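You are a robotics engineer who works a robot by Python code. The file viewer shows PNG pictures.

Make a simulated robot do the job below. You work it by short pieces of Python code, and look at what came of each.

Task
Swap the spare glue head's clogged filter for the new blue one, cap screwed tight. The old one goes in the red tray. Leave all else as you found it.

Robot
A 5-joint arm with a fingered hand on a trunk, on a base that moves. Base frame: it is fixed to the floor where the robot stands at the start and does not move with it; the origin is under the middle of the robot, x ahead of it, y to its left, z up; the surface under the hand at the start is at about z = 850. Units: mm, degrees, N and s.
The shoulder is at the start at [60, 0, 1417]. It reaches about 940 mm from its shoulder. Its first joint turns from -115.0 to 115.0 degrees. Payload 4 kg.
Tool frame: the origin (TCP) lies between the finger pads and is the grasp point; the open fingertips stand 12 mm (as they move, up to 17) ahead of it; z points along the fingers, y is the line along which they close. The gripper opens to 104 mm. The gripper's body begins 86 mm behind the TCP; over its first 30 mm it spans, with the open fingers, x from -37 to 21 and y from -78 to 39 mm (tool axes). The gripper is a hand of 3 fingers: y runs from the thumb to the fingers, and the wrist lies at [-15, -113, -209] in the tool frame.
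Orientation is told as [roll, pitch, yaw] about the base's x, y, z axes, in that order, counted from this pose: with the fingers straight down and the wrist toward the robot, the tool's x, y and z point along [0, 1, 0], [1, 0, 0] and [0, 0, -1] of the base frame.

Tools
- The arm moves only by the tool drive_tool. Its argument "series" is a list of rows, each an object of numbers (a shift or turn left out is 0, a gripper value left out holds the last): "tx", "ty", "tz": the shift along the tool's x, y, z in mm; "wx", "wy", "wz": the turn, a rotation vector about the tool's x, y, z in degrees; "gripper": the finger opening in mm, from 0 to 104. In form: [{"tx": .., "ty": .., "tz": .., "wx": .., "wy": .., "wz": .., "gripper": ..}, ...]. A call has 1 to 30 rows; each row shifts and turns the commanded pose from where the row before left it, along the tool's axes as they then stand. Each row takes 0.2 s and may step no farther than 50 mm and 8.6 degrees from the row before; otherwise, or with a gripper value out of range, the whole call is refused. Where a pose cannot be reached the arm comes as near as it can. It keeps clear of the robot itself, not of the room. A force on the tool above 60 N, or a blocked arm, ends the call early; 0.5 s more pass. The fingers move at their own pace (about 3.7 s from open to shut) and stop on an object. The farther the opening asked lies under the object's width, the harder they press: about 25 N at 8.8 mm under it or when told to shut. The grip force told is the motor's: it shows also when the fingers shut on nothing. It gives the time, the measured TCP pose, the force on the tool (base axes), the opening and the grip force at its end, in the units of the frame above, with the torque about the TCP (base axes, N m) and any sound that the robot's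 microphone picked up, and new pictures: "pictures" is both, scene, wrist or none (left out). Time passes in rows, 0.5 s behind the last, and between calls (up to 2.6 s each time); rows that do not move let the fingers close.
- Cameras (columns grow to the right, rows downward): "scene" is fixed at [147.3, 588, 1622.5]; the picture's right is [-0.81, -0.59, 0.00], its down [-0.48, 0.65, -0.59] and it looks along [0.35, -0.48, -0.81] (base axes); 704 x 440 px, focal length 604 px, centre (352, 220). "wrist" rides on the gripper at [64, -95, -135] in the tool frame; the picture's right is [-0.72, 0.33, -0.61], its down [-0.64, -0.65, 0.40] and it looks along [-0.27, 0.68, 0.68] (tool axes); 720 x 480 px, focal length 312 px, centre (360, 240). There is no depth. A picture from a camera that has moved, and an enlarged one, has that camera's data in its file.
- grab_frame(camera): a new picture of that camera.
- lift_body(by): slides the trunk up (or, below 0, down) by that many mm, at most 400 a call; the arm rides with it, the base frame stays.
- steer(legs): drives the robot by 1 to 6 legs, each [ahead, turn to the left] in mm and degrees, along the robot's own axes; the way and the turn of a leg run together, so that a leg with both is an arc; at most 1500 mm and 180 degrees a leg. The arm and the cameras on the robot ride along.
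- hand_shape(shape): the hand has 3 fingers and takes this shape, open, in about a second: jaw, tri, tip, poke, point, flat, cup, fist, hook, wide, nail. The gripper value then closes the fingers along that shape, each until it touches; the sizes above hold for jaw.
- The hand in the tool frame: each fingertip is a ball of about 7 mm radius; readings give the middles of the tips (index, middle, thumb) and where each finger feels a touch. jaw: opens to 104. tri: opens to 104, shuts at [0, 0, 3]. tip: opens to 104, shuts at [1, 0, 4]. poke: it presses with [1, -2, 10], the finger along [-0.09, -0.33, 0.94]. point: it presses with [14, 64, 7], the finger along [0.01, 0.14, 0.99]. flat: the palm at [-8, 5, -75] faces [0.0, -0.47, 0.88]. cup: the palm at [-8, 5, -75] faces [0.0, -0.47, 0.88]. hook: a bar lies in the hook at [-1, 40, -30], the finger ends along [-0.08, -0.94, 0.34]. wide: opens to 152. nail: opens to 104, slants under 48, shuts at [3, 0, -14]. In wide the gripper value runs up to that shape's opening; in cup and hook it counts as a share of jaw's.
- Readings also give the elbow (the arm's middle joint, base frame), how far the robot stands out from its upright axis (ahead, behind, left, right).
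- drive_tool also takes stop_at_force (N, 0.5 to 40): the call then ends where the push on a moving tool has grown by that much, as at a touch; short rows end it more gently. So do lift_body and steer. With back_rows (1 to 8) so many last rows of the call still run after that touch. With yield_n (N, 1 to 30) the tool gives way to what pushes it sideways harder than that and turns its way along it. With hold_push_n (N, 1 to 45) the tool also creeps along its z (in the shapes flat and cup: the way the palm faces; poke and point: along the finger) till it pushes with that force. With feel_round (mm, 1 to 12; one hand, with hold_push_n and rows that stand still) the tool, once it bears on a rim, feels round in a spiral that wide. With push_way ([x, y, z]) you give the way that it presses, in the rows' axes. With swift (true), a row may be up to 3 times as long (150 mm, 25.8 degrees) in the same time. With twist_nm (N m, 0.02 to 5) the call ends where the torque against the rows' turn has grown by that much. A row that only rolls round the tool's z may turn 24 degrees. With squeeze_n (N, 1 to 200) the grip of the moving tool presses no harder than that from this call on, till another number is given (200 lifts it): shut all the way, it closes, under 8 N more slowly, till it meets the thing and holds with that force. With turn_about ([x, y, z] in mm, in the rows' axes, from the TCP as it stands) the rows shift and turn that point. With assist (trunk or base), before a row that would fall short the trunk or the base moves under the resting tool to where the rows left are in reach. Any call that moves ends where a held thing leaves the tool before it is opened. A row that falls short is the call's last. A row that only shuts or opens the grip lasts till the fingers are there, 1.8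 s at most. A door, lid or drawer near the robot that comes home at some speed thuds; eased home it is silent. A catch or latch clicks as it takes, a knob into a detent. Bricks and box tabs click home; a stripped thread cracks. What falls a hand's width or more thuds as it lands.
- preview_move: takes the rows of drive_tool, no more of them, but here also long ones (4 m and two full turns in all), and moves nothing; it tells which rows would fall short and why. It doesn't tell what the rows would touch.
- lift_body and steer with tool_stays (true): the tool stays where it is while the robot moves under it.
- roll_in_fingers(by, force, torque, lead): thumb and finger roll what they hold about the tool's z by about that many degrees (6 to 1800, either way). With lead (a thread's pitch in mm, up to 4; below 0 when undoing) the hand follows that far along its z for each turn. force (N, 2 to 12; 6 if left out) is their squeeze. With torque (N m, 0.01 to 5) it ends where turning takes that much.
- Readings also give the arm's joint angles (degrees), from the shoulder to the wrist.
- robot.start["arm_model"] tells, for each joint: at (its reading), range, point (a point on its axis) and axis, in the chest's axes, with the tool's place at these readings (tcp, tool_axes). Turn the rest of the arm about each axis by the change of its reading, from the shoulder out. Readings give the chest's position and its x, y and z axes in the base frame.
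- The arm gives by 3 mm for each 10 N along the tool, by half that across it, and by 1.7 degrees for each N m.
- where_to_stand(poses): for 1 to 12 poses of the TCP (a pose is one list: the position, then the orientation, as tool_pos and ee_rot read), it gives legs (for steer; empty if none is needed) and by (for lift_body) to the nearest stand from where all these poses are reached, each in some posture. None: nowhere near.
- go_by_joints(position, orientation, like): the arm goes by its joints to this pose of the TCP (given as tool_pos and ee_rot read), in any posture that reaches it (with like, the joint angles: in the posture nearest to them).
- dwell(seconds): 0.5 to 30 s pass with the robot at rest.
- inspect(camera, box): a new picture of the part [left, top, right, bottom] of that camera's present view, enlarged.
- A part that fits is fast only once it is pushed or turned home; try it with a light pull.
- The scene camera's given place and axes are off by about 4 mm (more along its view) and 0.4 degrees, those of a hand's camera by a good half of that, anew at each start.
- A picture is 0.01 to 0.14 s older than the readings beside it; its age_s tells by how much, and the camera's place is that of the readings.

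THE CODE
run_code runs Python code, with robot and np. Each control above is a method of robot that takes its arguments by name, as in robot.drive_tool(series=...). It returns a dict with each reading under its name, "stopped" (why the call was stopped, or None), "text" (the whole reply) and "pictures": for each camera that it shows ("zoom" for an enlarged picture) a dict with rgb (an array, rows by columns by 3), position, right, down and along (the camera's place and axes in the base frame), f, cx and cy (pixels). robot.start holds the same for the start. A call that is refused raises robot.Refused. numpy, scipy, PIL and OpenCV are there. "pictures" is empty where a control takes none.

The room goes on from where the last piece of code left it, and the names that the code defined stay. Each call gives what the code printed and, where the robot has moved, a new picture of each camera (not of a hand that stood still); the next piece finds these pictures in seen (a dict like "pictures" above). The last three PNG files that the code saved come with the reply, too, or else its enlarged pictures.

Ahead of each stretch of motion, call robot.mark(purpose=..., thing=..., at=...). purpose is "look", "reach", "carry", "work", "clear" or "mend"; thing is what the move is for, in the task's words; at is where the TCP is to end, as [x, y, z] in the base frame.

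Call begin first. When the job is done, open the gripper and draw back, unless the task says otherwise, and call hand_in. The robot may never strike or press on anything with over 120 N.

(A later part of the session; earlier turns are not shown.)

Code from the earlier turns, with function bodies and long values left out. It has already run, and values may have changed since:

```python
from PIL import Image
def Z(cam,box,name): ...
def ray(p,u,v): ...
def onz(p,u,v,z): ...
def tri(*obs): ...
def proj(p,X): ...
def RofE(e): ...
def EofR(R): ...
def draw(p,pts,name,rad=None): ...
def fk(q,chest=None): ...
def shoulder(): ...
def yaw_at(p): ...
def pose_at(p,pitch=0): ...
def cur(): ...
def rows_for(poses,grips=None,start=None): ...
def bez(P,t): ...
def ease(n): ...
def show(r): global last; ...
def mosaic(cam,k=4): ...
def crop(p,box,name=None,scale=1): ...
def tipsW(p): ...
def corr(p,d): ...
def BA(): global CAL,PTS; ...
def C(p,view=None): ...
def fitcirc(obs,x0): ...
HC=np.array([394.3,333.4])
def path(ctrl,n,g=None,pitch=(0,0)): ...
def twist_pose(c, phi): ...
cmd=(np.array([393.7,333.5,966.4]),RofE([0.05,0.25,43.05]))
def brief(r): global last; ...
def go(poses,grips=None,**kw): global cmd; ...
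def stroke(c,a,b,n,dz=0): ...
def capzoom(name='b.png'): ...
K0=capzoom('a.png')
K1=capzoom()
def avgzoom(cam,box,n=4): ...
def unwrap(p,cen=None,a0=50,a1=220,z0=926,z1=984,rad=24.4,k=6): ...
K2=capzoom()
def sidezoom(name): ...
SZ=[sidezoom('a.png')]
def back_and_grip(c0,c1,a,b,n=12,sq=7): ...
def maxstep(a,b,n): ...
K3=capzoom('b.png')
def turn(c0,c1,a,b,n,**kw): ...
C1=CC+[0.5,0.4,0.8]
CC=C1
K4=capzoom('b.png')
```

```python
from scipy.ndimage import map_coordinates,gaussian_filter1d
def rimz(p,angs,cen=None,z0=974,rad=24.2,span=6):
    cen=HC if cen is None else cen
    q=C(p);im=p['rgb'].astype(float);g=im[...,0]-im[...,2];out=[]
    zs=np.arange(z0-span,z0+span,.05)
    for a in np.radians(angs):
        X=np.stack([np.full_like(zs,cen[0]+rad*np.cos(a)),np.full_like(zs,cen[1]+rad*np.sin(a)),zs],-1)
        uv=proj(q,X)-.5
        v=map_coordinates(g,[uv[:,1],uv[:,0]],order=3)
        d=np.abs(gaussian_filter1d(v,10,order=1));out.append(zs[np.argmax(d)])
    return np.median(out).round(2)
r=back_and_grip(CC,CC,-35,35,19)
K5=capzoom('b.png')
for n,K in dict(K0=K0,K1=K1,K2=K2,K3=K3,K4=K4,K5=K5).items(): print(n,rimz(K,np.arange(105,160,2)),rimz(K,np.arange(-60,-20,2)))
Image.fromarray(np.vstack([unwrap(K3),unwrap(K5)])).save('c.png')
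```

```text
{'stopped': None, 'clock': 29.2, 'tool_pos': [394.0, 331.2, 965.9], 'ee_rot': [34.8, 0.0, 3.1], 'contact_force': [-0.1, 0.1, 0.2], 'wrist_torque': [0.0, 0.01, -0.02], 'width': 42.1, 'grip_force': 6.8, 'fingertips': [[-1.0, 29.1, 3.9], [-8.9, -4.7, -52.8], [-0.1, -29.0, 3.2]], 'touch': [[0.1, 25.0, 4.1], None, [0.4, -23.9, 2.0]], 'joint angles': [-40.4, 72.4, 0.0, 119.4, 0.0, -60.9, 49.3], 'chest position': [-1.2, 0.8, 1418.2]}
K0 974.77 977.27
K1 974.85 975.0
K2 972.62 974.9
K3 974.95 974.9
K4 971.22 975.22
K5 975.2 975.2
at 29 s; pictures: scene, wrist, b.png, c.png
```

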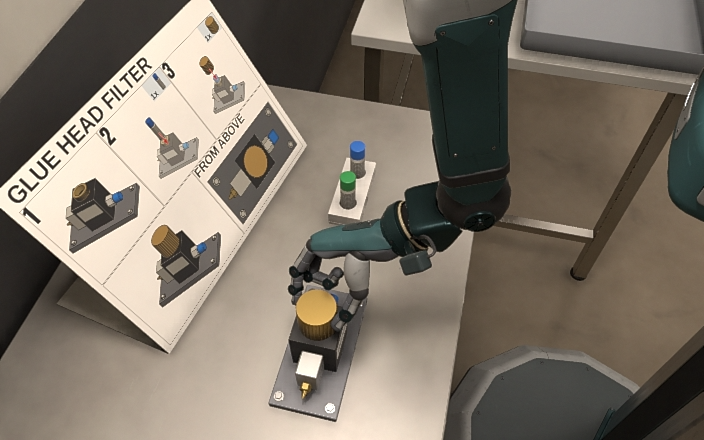

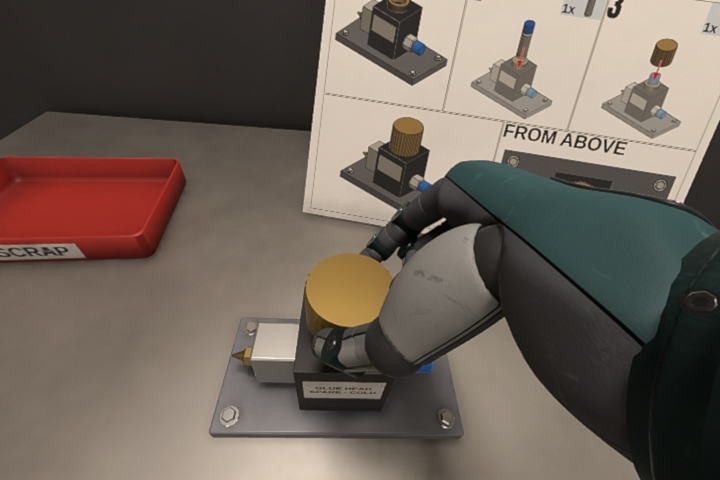

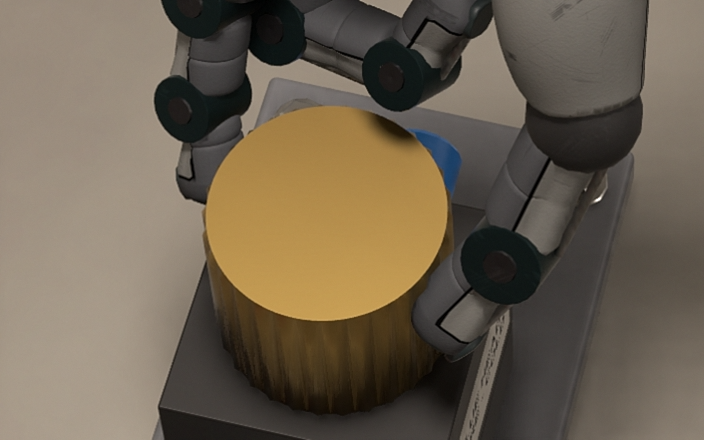

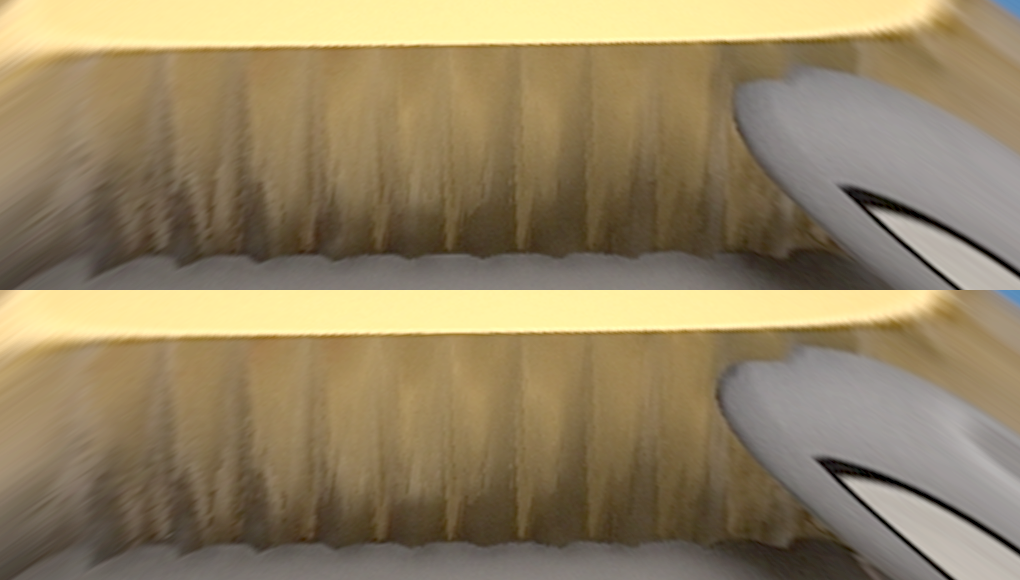

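```python
C1=CC+[0,0,2.0]
r=turn(CC,C1,35,-35,19)
SZ.append(sidezoom('a.png'));K=capzoom('b.png');print(rimz(K,np.arange(-60,-20,2)))
```

```text
{'stopped': None, 'clock': 33.4, 'tool_pos': [391.9, 334.2, 967.6], 'ee_rot': [-34.9, 0.0, 84.4], 'contact_force': [1.2, -2.4, -1.2], 'wrist_torque': [-0.01, 0.02, -0.07], 'width': 41.6, 'grip_force': 6.8, 'fingertips': [[-1.0, 29.1, 3.9], [-9.2, -2.9, -58.3], [0.5, -28.6, 3.2]], 'touch': [[0.5, 23.9, 4.1], None, [1.2, -24.6, 4.2]], 'joint angles': [-47.3, 68.8, 0.0, 119.6, 0.0, -57.4, -49.2], 'chest position': [-0.9, 0.6, 1418.2]}
975.55
at 33 s; pictures: scene, wrist, a.png, b.png
```

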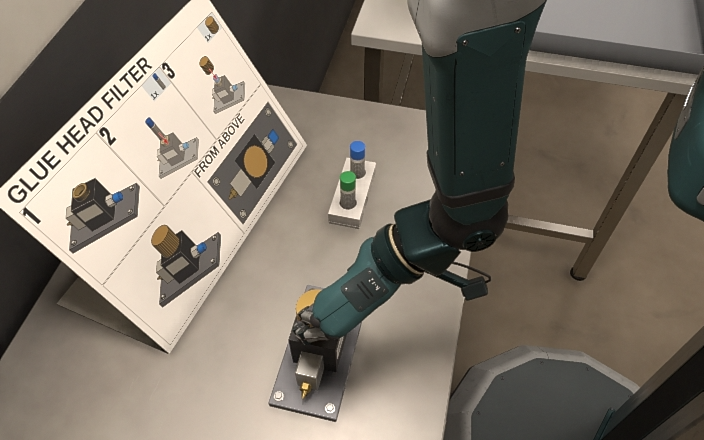

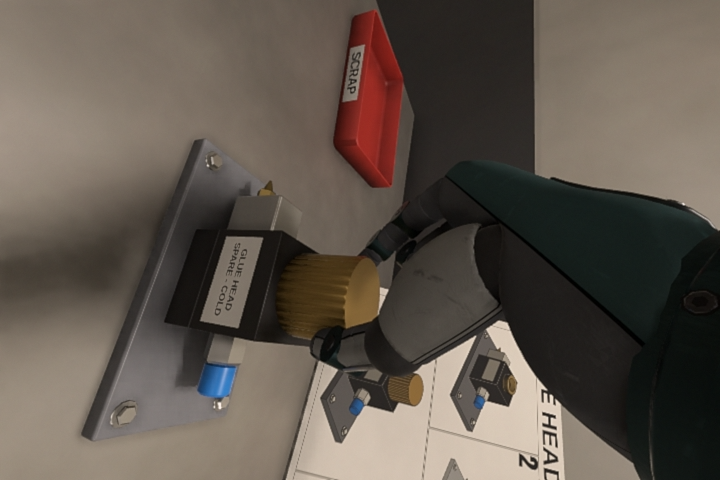

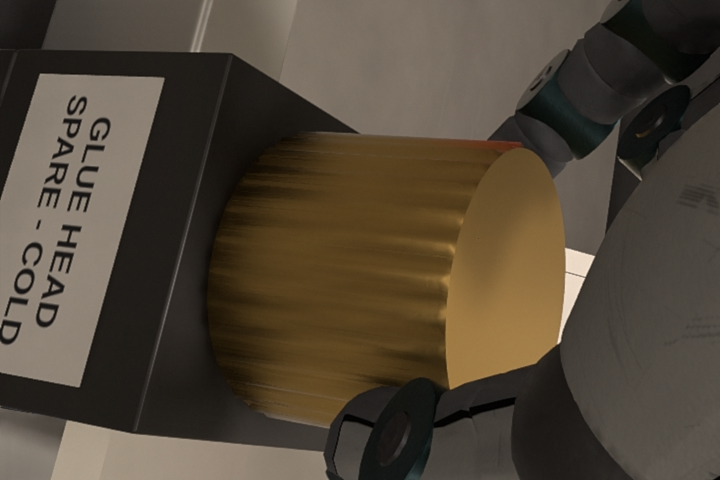

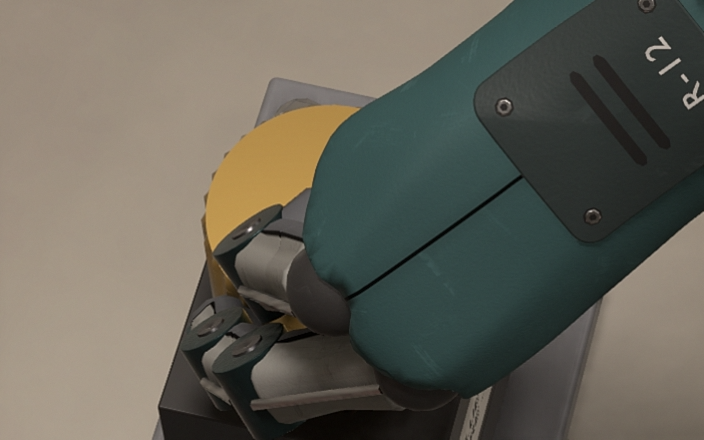

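```python
CC=CC+[-0.1,-0.2,0]
def undo_stroke():
    global C1
    back_and_grip(C1,CC,-35,35,19)
    C1=CC+[0,0,2.0]
    turn(CC,C1,35,-35,19)
    SZ.append(sidezoom('a.png'));K=capzoom('b.png');print(rimz(K,np.arange(-60,-20,2)))
undo_stroke()
```

```text
{'stopped': None, 'clock': 39.7, 'tool_pos': [394.1, 333.0, 967.4], 'ee_rot': [34.8, 0.0, 3.3], 'contact_force': [1.4, 1.7, -0.7], 'wrist_torque': [0.01, -0.03, -0.02], 'width': 43.9, 'grip_force': 7.0, 'fingertips': [[-1.0, 29.1, 3.9], [-8.9, -4.2, -51.9], [0.1, -29.7, 2.2]], 'touch': [[-0.7, 24.6, 4.2], None, [-0.8, -25.2, 2.0]], 'joint angles': [-40.4, 72.2, 0.0, 119.5, 0.0, -60.7, 49.1], 'chest position': [-1.0, 0.9, 1418.2]}
{'stopped': None, 'clock': 43.8, 'tool_pos': [393.1, 333.5, 967.7], 'ee_rot': [-34.8, -0.1, 84.4], 'contact_force': [-0.7, 1.0, 0.6], 'wrist_torque': [0.03, 0.03, -0.03], 'width': 41.9, 'grip_force': 6.7, 'fingertips': [[-1.0, 29.1, 3.9], [-9.7, -3.1, -59.0], [0.1, -29.7, 2.2]], 'touch': [[-0.2, 23.3, 3.9], None, [0.0, -25.4, 2.5]], 'joint angles': [-47.2, 68.8, 0.0, 119.6, 0.0, -57.4, -49.1], 'chest position': [-1.1, 1.0, 1418.2]}
975.82
at 44 s; pictures: scene, wrist, a.png, b.png
```

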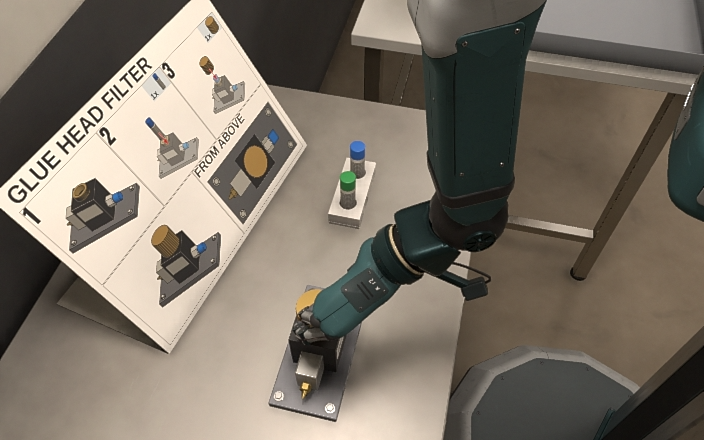

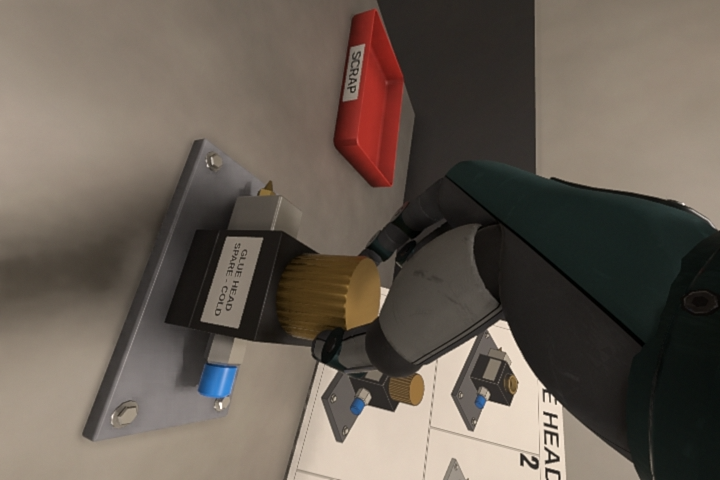

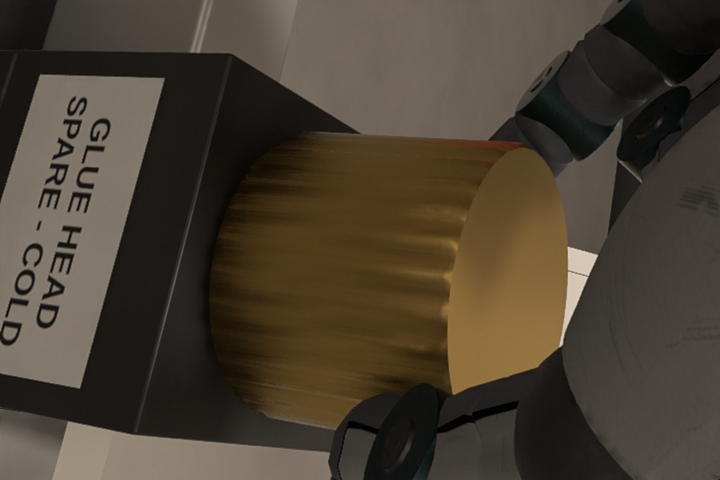

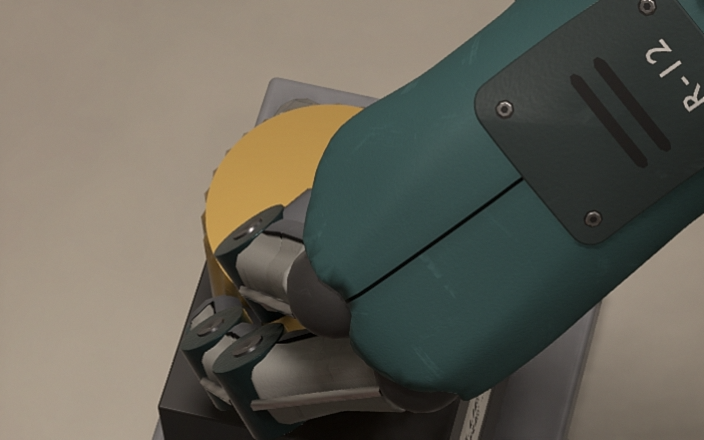

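```python
undo_stroke()
```

```text
{'stopped': None, 'clock': 49.9, 'tool_pos': [393.6, 332.6, 967.0], 'ee_rot': [34.9, 0.1, 3.3], 'contact_force': [0.5, 0.4, -0.7], 'wrist_torque': [0.04, 0.0, -0.02], 'width': 43.3, 'grip_force': 6.9, 'fingertips': [[0.2, 29.8, 3.7], [-9.5, -3.2, -50.3], [0.5, -28.6, 2.3]], 'touch': [[-0.5, 25.1, 4.3], None, [-0.1, -23.1, 3.7]], 'joint angles': [-40.5, 72.2, 0.0, 119.5, 0.0, -60.7, 49.3], 'chest position': [-1.1, 0.8, 1418.2]}
{'stopped': None, 'clock': 54.1, 'tool_pos': [391.2, 333.9, 969.8], 'ee_rot': [-34.9, 0.2, 84.4], 'contact_force': [-0.3, -1.9, -2.5], 'wrist_torque': [-0.02, 0.01, -0.03], 'width': 42.8, 'grip_force': 7.4, 'fingertips': [[0.1, 29.3, 4.2], [-9.0, -2.0, -59.5], [0.5, -28.8, 2.7]], 'touch': [[0.7, 24.0, 4.8], None, [0.9, -24.3, 3.7]], 'joint angles': [-47.2, 68.7, 0.0, 119.6, 0.0, -57.3, -49.2], 'chest position': [-1.4, 0.8, 1418.2]}
976.15
at 54 s; pictures: scene, wrist, a.png, b.png
```

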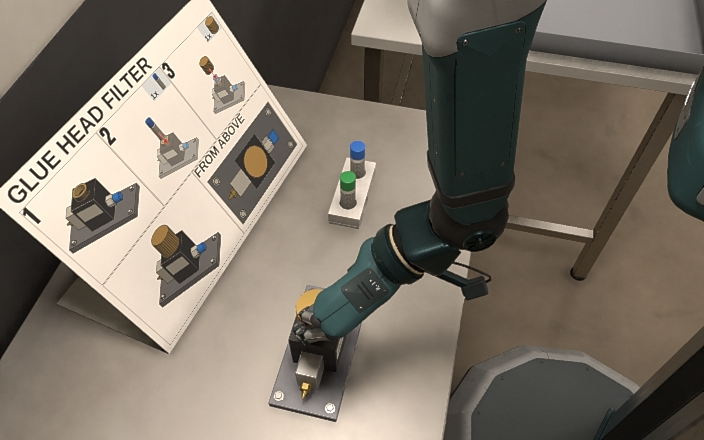

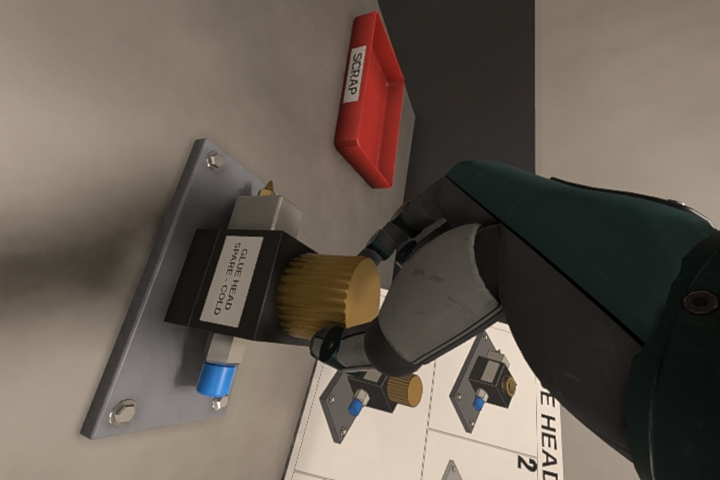

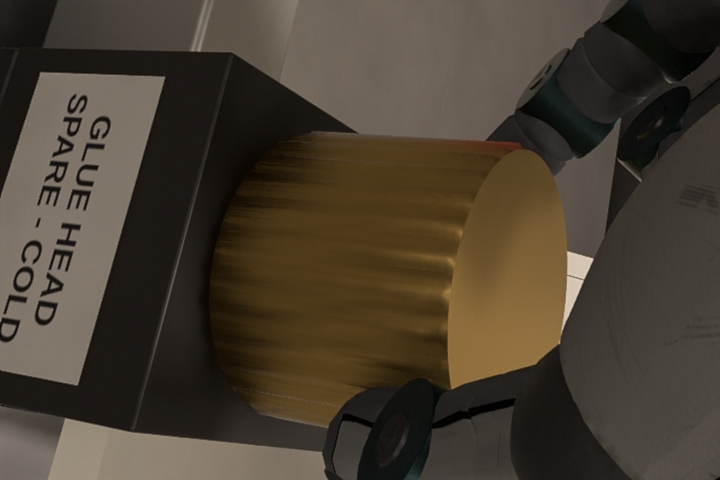

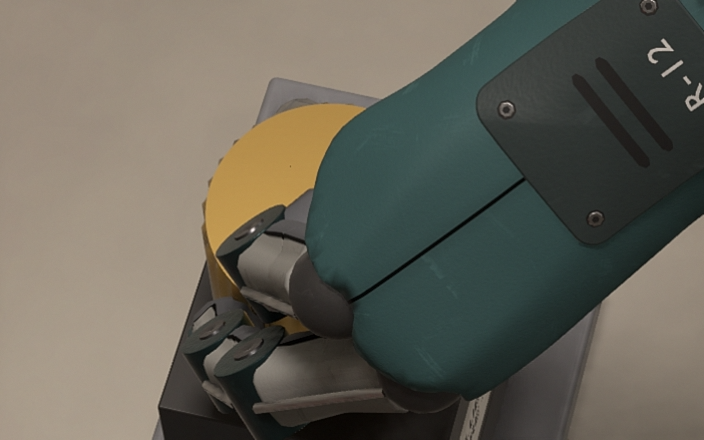

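```python
CC=CC+[0,0,0.3];undo_stroke()
```

```text
{'stopped': None, 'clock': 60.2, 'tool_pos': [394.0, 332.2, 966.6], 'ee_rot': [35.0, 0.0, 3.2], 'contact_force': [-1.2, 1.4, -0.2], 'wrist_torque': [0.0, 0.01, 0.01], 'width': 45.1, 'grip_force': 7.4, 'fingertips': [[0.2, 29.9, 3.7], [-9.4, -3.5, -50.6], [-0.3, -29.5, 3.0]], 'touch': [[-1.6, 24.7, 3.7], None, [-0.3, -24.5, 2.6]], 'joint angles': [-40.4, 72.3, 0.0, 119.5, 0.0, -60.8, 49.3], 'chest position': [-1.3, 0.9, 1418.2]}
{'stopped': None, 'clock': 64.5, 'tool_pos': [391.5, 332.7, 968.3], 'ee_rot': [-35.1, 0.0, 84.5], 'contact_force': [-0.6, -1.7, -1.5], 'wrist_torque': [0.06, 0.02, -0.08], 'width': 43.7, 'grip_force': 7.0, 'fingertips': [[0.8, 29.0, 4.0], [-9.6, -2.2, -58.9], [-0.3, -28.6, 3.4]], 'touch': [[-0.2, 24.5, 3.6], None, [1.4, -23.9, 3.2]], 'joint angles': [-47.2, 68.7, 0.0, 119.7, 0.0, -57.5, -49.3], 'chest position': [-1.3, 0.6, 1418.2]}
976.42
at 65 s; pictures: scene, wrist, a.png, b.png
```

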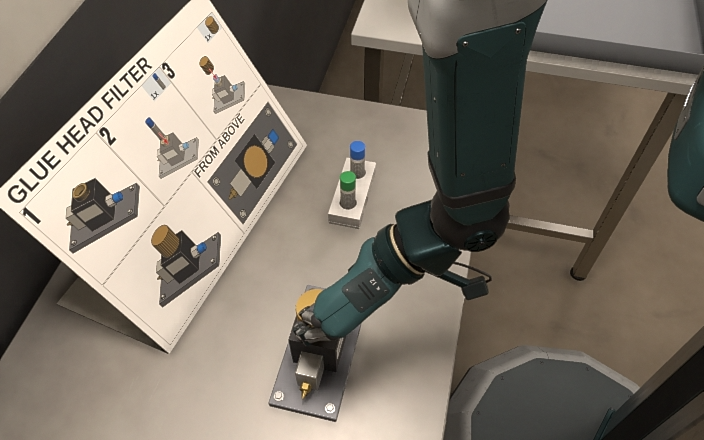

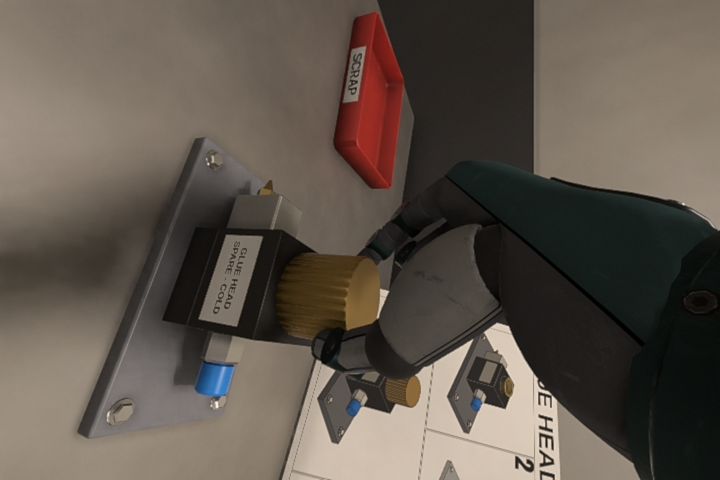

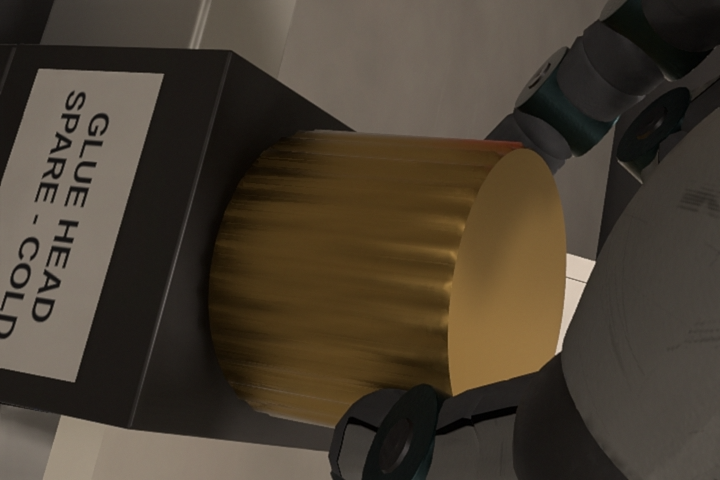

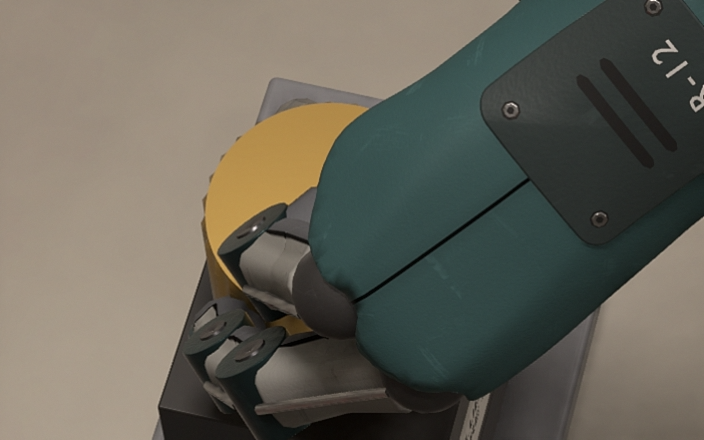

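```python
CC=CC+[0,0,0.3];undo_stroke()
```

```text
{'stopped': None, 'clock': 70.8, 'tool_pos': [394.4, 331.9, 968.1], 'ee_rot': [35.1, -0.2, 3.2], 'contact_force': [0.5, 0.2, 0.4], 'wrist_torque': [0.03, -0.01, 0.0], 'width': 43.9, 'grip_force': 7.4, 'fingertips': [[0.2, 28.9, 4.2], [-8.7, -2.9, -52.4], [-0.3, -28.6, 3.4]], 'touch': [[0.0, 25.8, 4.0], None, [-0.1, -22.2, 3.7]], 'joint angles': [-40.5, 72.3, 0.0, 119.5, 0.0, -61.2, 49.3], 'chest position': [-1.0, 1.0, 1418.2]}
{'stopped': None, 'clock': 75.1, 'tool_pos': [391.0, 334.0, 969.8], 'ee_rot': [-34.8, -0.1, 84.5], 'contact_force': [-0.2, 0.5, -1.0], 'wrist_torque': [0.02, 0.02, -0.04], 'width': 42.2, 'grip_force': 6.6, 'fingertips': [[0.2, 28.9, 4.2], [-8.6, -2.5, -58.9], [1.3, -29.8, 3.3]], 'touch': [[1.2, 24.0, 4.0], None, [0.5, -23.9, 3.6]], 'joint angles': [-47.3, 68.6, 0.0, 119.8, 0.0, -57.4, -49.2], 'chest position': [-1.1, 0.9, 1418.2]}
976.8
at 75 s; pictures: scene, wrist, a.png, b.png
```

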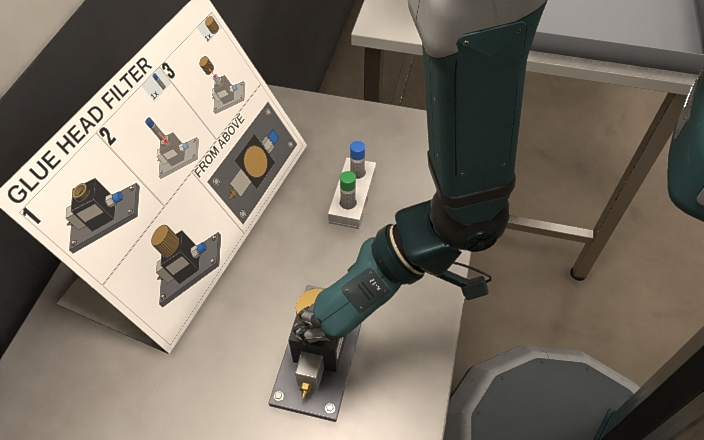

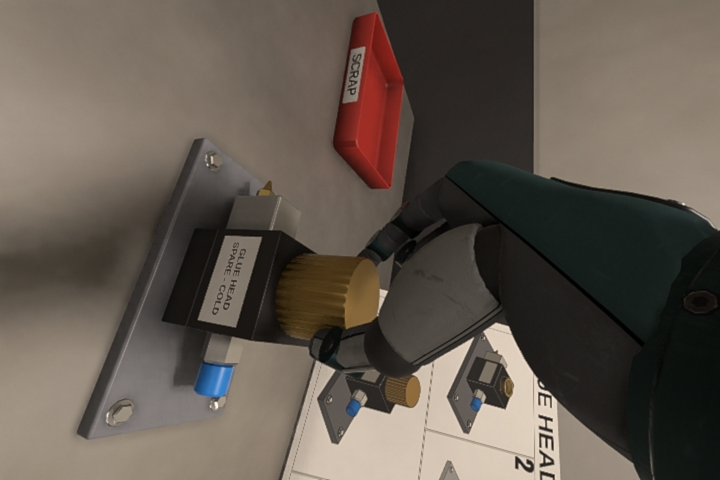

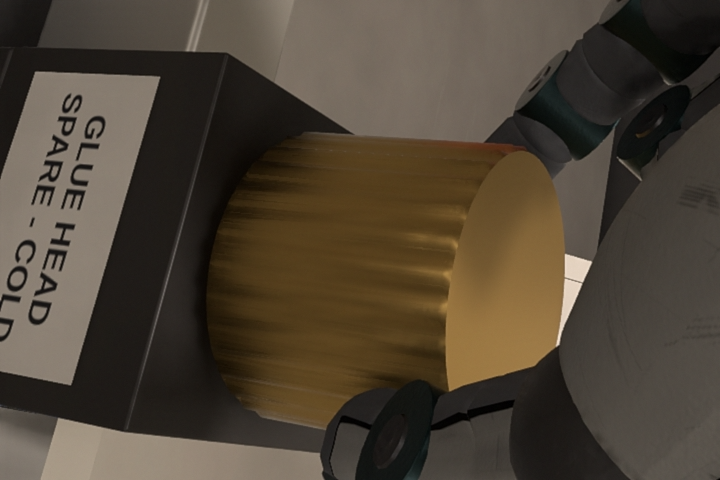

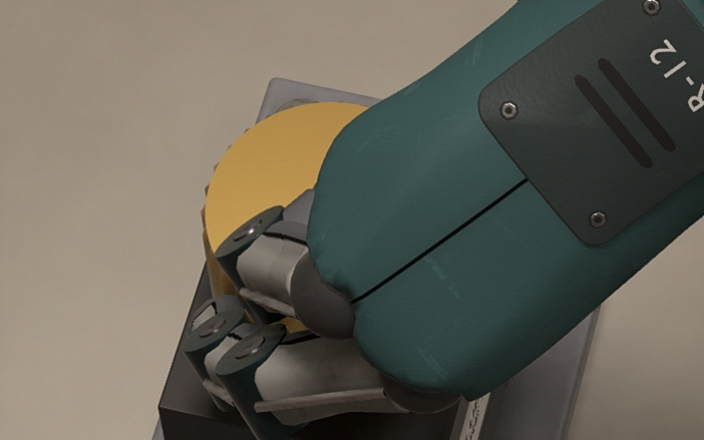

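```python
CC=CC+[0,0,0.3]
back_and_grip(C1,CC,-35,35,19)
C1=CC+[0,0,2.5]
turn(CC,C1,35,0,10)
sidezoom('a.png');K=capzoom('b.png');print(rimz(K,np.arange(105,160,2),z0=977))
```

```text
{'stopped': None, 'clock': 81.4, 'tool_pos': [393.1, 332.7, 968.3], 'ee_rot': [34.8, 0.3, 3.4], 'contact_force': [-0.1, -0.2, -0.8], 'wrist_torque': [-0.02, 0.02, 0.01], 'width': 44.0, 'grip_force': 7.2, 'fingertips': [[-0.5, 30.2, 4.1], [-9.7, -3.7, -52.1], [0.1, -28.6, 2.7]], 'touch': [[-0.8, 25.7, 3.1], None, [0.5, -22.8, 3.5]], 'joint angles': [-40.5, 71.9, 0.0, 119.7, 0.0, -60.4, 49.3], 'chest position': [-1.2, 0.7, 1418.2]}
{'stopped': None, 'clock': 83.8, 'tool_pos': [393.7, 334.9, 969.9], 'ee_rot': [0.2, 0.2, 43.0], 'contact_force': [-0.5, -0.3, 0.1], 'wrist_torque': [0.04, 0.02, -0.08], 'width': 43.3, 'grip_force': 7.8, 'fingertips': [[0.4, 29.8, 3.4], [-8.8, -2.6, -58.3], [0.1, -28.6, 2.7]], 'touch': [[0.3, 25.0, 3.7], None, [0.4, -23.9, 3.1]], 'joint angles': [-43.2, 63.6, 0.0, 116.3, 0.0, -36.7, 0.4], 'chest position': [-1.2, 0.9, 1418.2]}
976.95
at 84 s; pictures: scene, wrist, a.png, b.png
```

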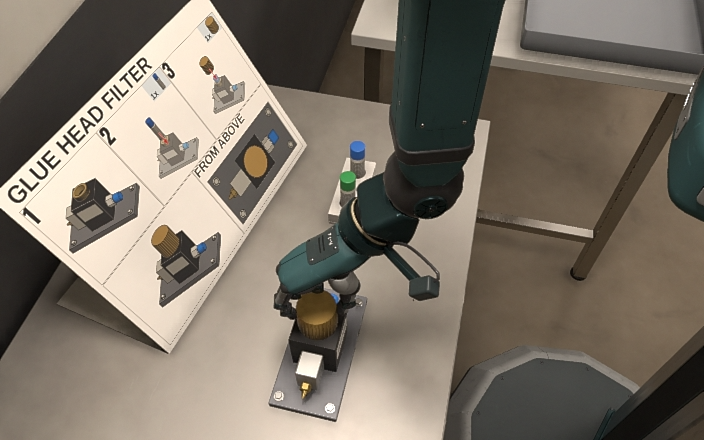

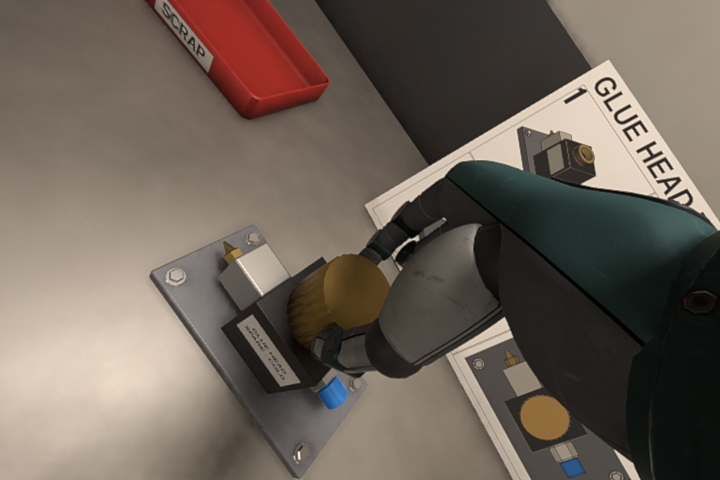

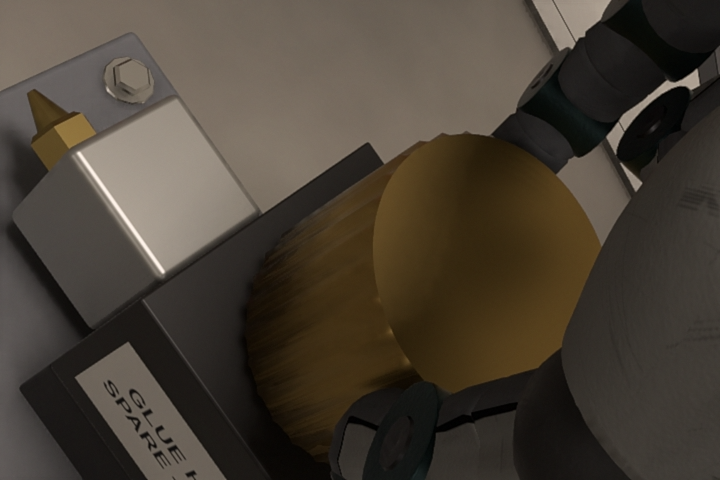

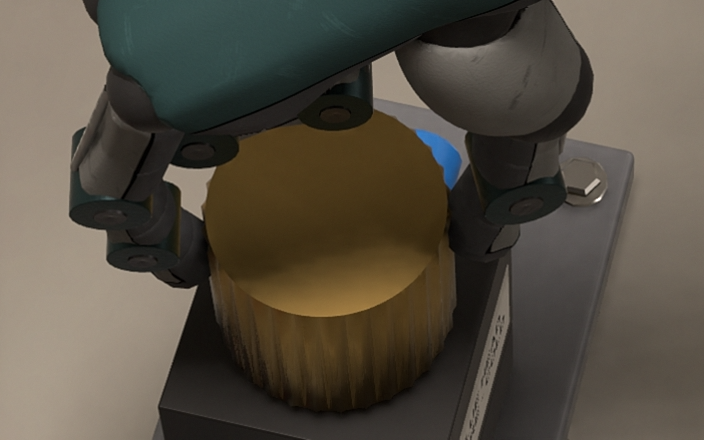

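```python
C2=C1+[0,0,3]
turn(C1,C2,0,0,3);C1=C2
K=capzoom('b.png');print(rimz(K,np.arange(105,160,2),z0=977))
```

```text
{'stopped': None, 'clock': 84.8, 'tool_pos': [392.8, 334.6, 972.7], 'ee_rot': [0.3, 0.2, 43.0], 'contact_force': [-0.5, -0.9, -6.0], 'wrist_torque': [0.02, -0.01, -0.03], 'width': 42.6, 'grip_force': 7.2, 'fingertips': [[0.4, 29.8, 3.4], [-8.8, -2.6, -58.3], [-0.8, -28.9, 3.7]], 'touch': [[0.0, 23.3, 3.8], None, [-0.8, -24.1, 2.9]], 'joint angles': [-43.3, 63.2, 0.0, 116.6, 0.0, -36.5, 0.5], 'chest position': [-0.8, 0.9, 1418.2]}
976.92
at 85 s; pictures: scene, wrist, b.png
```

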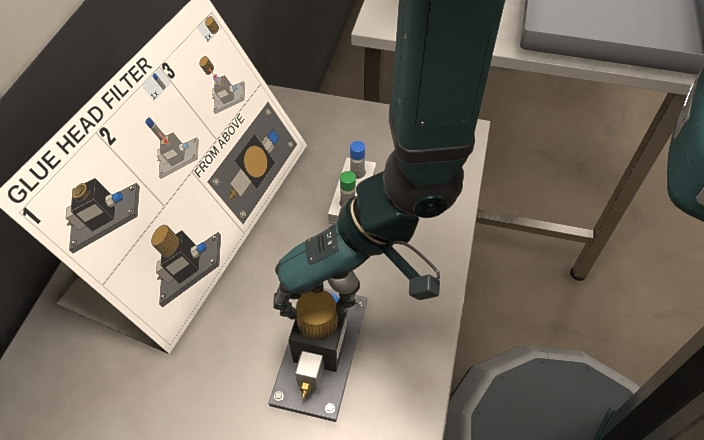

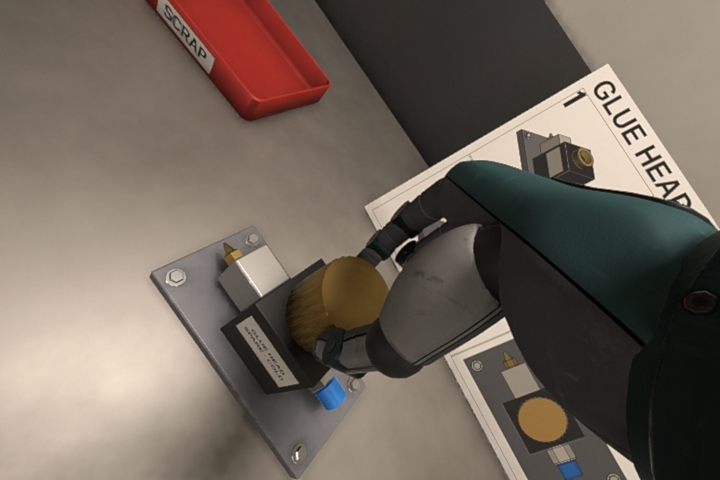

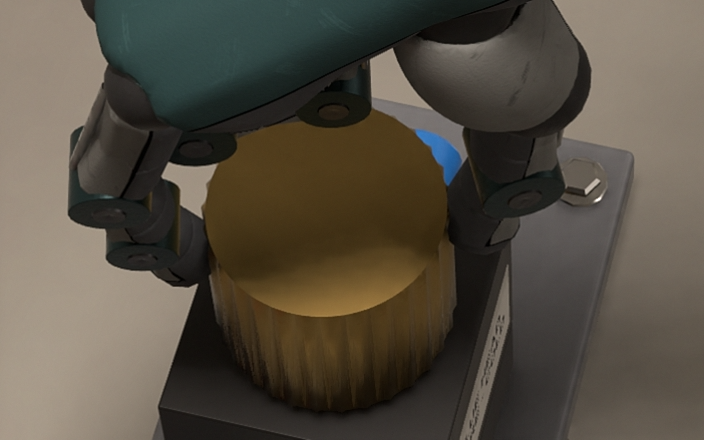

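```python
C2=C1+[0,0,-1]
turn(C1,C2,0,-35,10);C1=C2
sidezoom('a.png');K=capzoom('b.png');print(rimz(K,np.arange(-60,-20,2),z0=977))
```

```text
{'stopped': None, 'clock': 87.3, 'tool_pos': [391.9, 334.7, 973.4], 'ee_rot': [-35.1, 0.0, 84.7], 'contact_force': [-1.0, -2.3, -0.6], 'wrist_torque': [0.02, 0.04, -0.06], 'width': 42.8, 'grip_force': 7.1, 'fingertips': [[0.1, 27.8, 3.5], [-8.8, -2.6, -58.3], [1.0, -29.8, 3.4]], 'touch': [[0.2, 24.7, 3.5], None, [0.9, -23.4, 2.8]], 'joint angles': [-47.3, 68.1, 0.0, 120.2, 0.0, -57.4, -49.4], 'chest position': [-1.1, 0.6, 1418.2]}
977.05
at 87 s; pictures: scene, wrist, a.png, b.png
```

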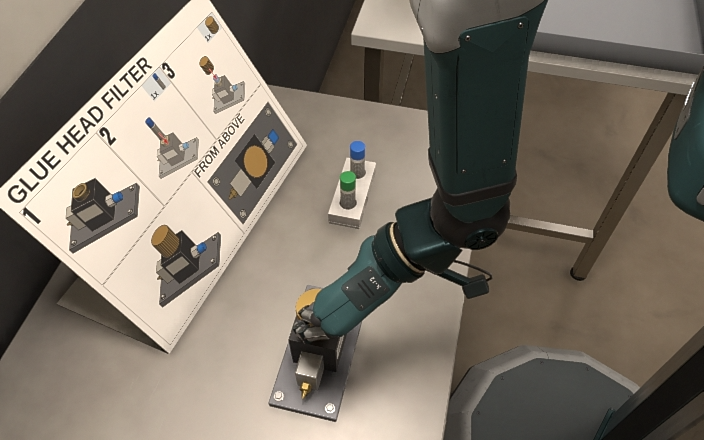

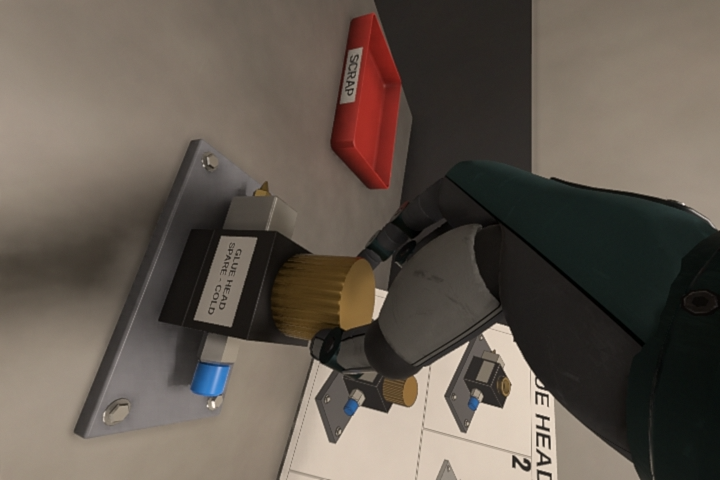

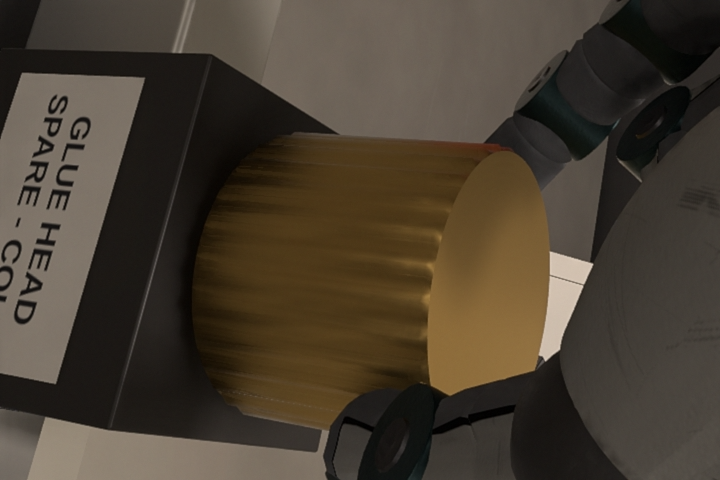

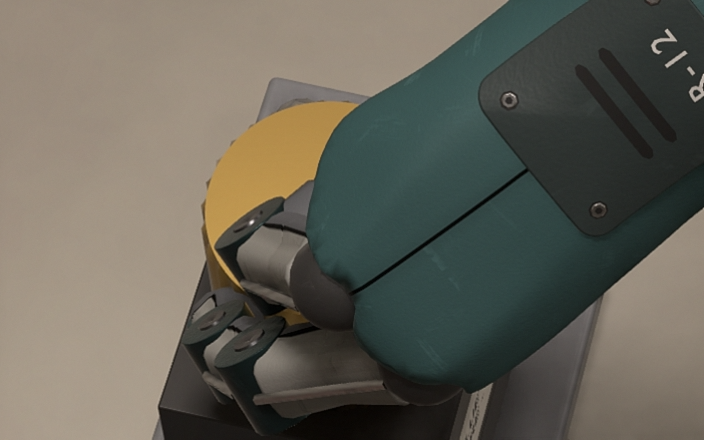

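```python
CC=CC+[0,0,0.3];undo_stroke()
```

```text
{'stopped': None, 'clock': 93.6, 'tool_pos': [393.6, 332.0, 967.9], 'ee_rot': [35.2, 0.1, 3.1], 'contact_force': [1.5, -0.6, 0.3], 'wrist_torque': [-0.05, 0.0, -0.03], 'width': 43.4, 'grip_force': 7.0, 'fingertips': [[0.1, 29.8, 3.2], [-8.9, -3.9, -52.2], [0.2, -28.3, 2.6]], 'touch': [[-0.4, 26.1, 4.1], None, [0.0, -22.5, 1.9]], 'joint angles': [-40.5, 72.0, 0.0, 119.8, 0.0, -60.9, 49.5], 'chest position': [-0.9, 0.8, 1418.2]}
{'stopped': None, 'clock': 97.9, 'tool_pos': [390.9, 335.5, 970.8], 'ee_rot': [-34.8, 0.0, 84.5], 'contact_force': [-0.4, -0.6, -0.1], 'wrist_torque': [0.0, 0.05, -0.06], 'width': 42.7, 'grip_force': 7.4, 'fingertips': [[0.4, 27.7, 3.2], [-9.2, -3.0, -59.3], [0.4, -29.8, 3.5]], 'touch': [[1.0, 23.9, 4.2], None, [0.2, -24.9, 2.8]], 'joint angles': [-47.3, 68.5, 0.0, 119.7, 0.0, -57.3, -49.1], 'chest position': [-1.2, 0.8, 1418.2]}
977.4
at 98 s; pictures: scene, wrist, a.png, b.png
```

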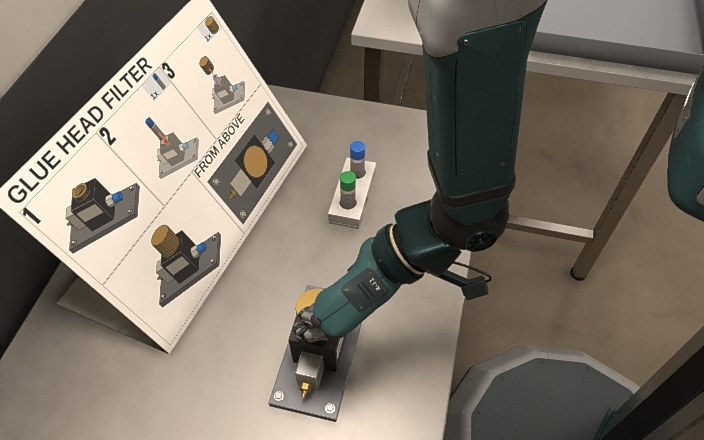

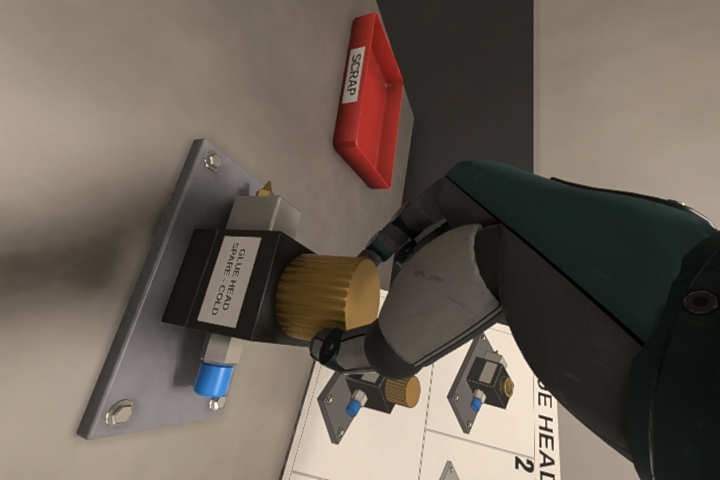

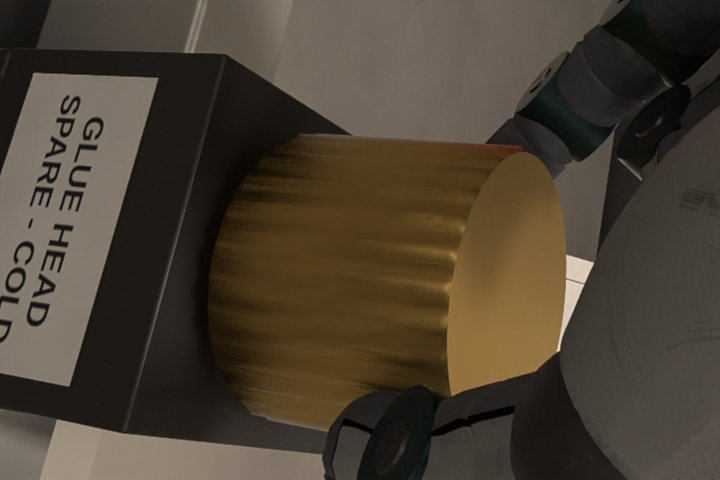

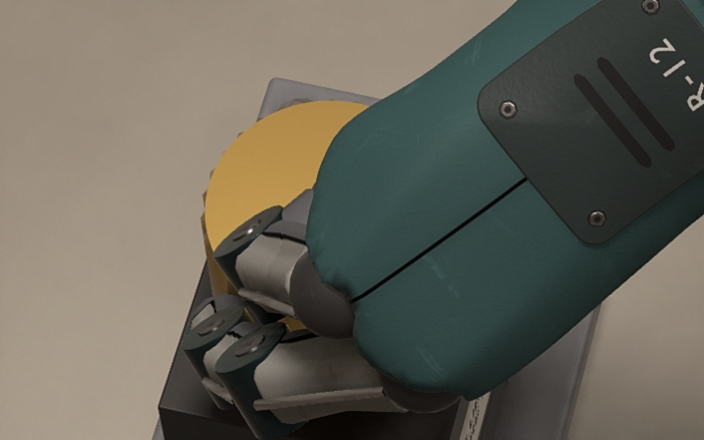

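```python
CC=CC+[0,0,0.3];undo_stroke()
```

```text
{'stopped': None, 'clock': 104.2, 'tool_pos': [392.8, 332.8, 968.3], 'ee_rot': [34.9, 0.0, 3.3], 'contact_force': [1.5, -0.4, 0.7], 'wrist_torque': [-0.01, -0.03, 0.04], 'width': 43.4, 'grip_force': 7.3, 'fingertips': [[-0.3, 29.8, 4.2], [-9.0, -4.3, -52.1], [0.1, -29.1, 3.3]], 'touch': [[0.0, 25.9, 4.0], None, [1.0, -23.5, 3.1]], 'joint angles': [-40.5, 72.0, 0.0, 119.8, 0.0, -60.9, 49.2], 'chest position': [-0.9, 0.7, 1418.2]}
{'stopped': None, 'clock': 108.4, 'tool_pos': [391.3, 335.1, 969.6], 'ee_rot': [-34.9, 0.0, 84.6], 'contact_force': [-1.3, 0.0, -0.8], 'wrist_torque': [0.03, 0.06, -0.02], 'width': 42.3, 'grip_force': 7.3, 'fingertips': [[0.9, 27.4, 4.1], [-9.5, -3.0, -58.6], [-0.6, -29.8, 2.8]], 'touch': [[-0.3, 22.7, 3.5], None, [0.0, -24.2, 3.0]], 'joint angles': [-47.3, 68.5, 0.0, 119.8, 0.0, -57.4, -49.2], 'chest position': [-1.4, 0.8, 1418.2]}
977.7
at 108 s; pictures: scene, wrist, a.png, b.png
```

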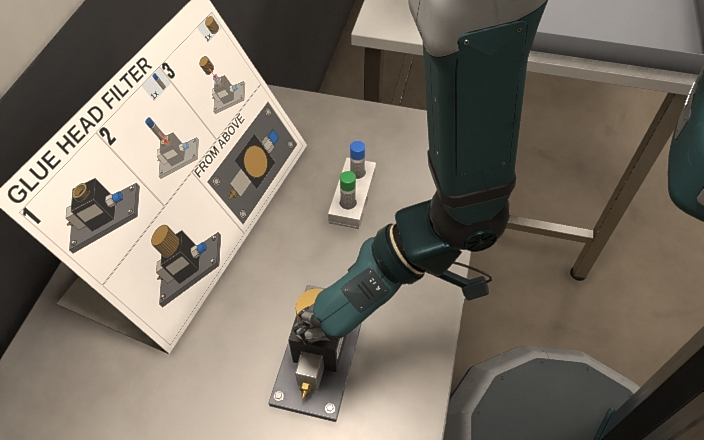

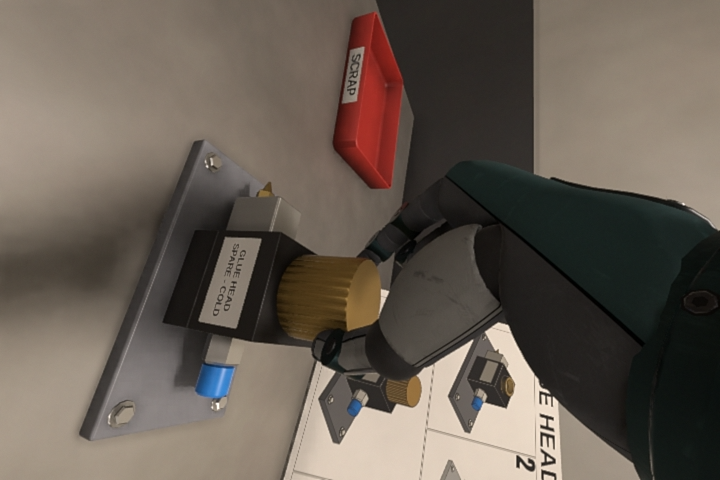

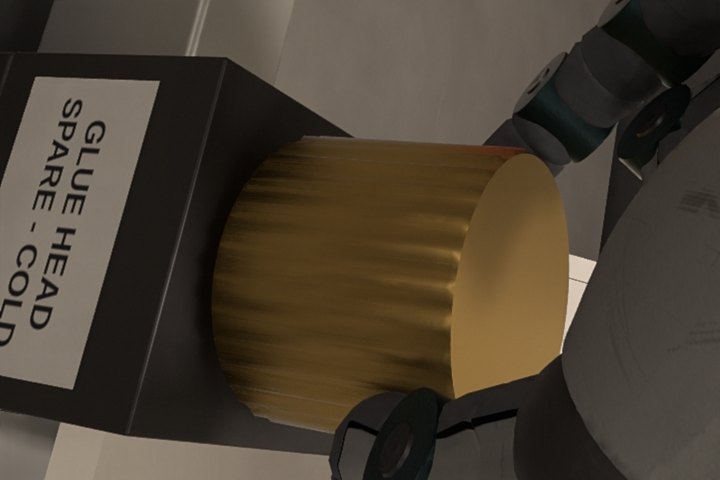

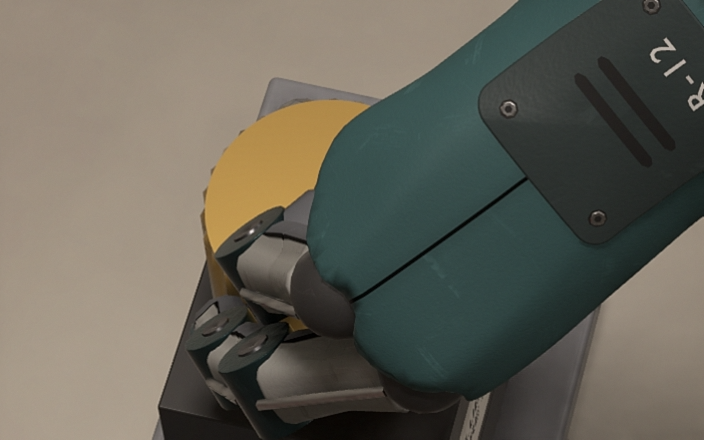

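```python
back_and_grip(C1,CC,-35,35,19)
K6=capzoom('c.png');print(rimz(K6,np.arange(105,160,2),z0=977))
C1=CC+[0,0,2.5]
turn(CC,C1,35,0,10)
sidezoom('a.png');K=capzoom('b.png');print(rimz(K,np.arange(105,160,2),z0=977))
```

```text
{'stopped': None, 'clock': 114.6, 'tool_pos': [393.3, 332.5, 970.3], 'ee_rot': [34.8, 0.2, 3.2], 'contact_force': [1.1, 1.0, -1.1], 'wrist_torque': [0.01, 0.0, -0.03], 'width': 43.8, 'grip_force': 6.9, 'fingertips': [[-0.2, 29.1, 3.3], [-9.2, -2.8, -51.6], [0.7, -29.3, 3.7]], 'touch': [[1.1, 24.8, 4.8], None, [0.3, -22.2, 2.4]], 'joint angles': [-40.5, 71.7, 0.0, 119.8, 0.0, -60.5, 49.3], 'chest position': [-0.9, 0.9, 1418.2]}
977.7
{'stopped': None, 'clock': 117.0, 'tool_pos': [393.3, 334.5, 972.2], 'ee_rot': [0.0, -0.1, 43.0], 'contact_force': [-0.5, 0.2, -2.1], 'wrist_torque': [0.01, -0.01, -0.05], 'width': 42.4, 'grip_force': 7.4, 'fingertips': [[0.7, 29.3, 3.4], [-9.2, -1.5, -58.1], [1.0, -30.0, 3.5]], 'touch': [[0.9, 23.6, 4.5], None, [-0.2, -23.6, 2.7]], 'joint angles': [-43.2, 63.5, 0.0, 116.5, 0.0, -37.1, 0.2], 'chest position': [-1.0, 0.9, 1418.2]}
977.87
at 117 s; pictures: scene, wrist, c.png, a.png, b.png
```

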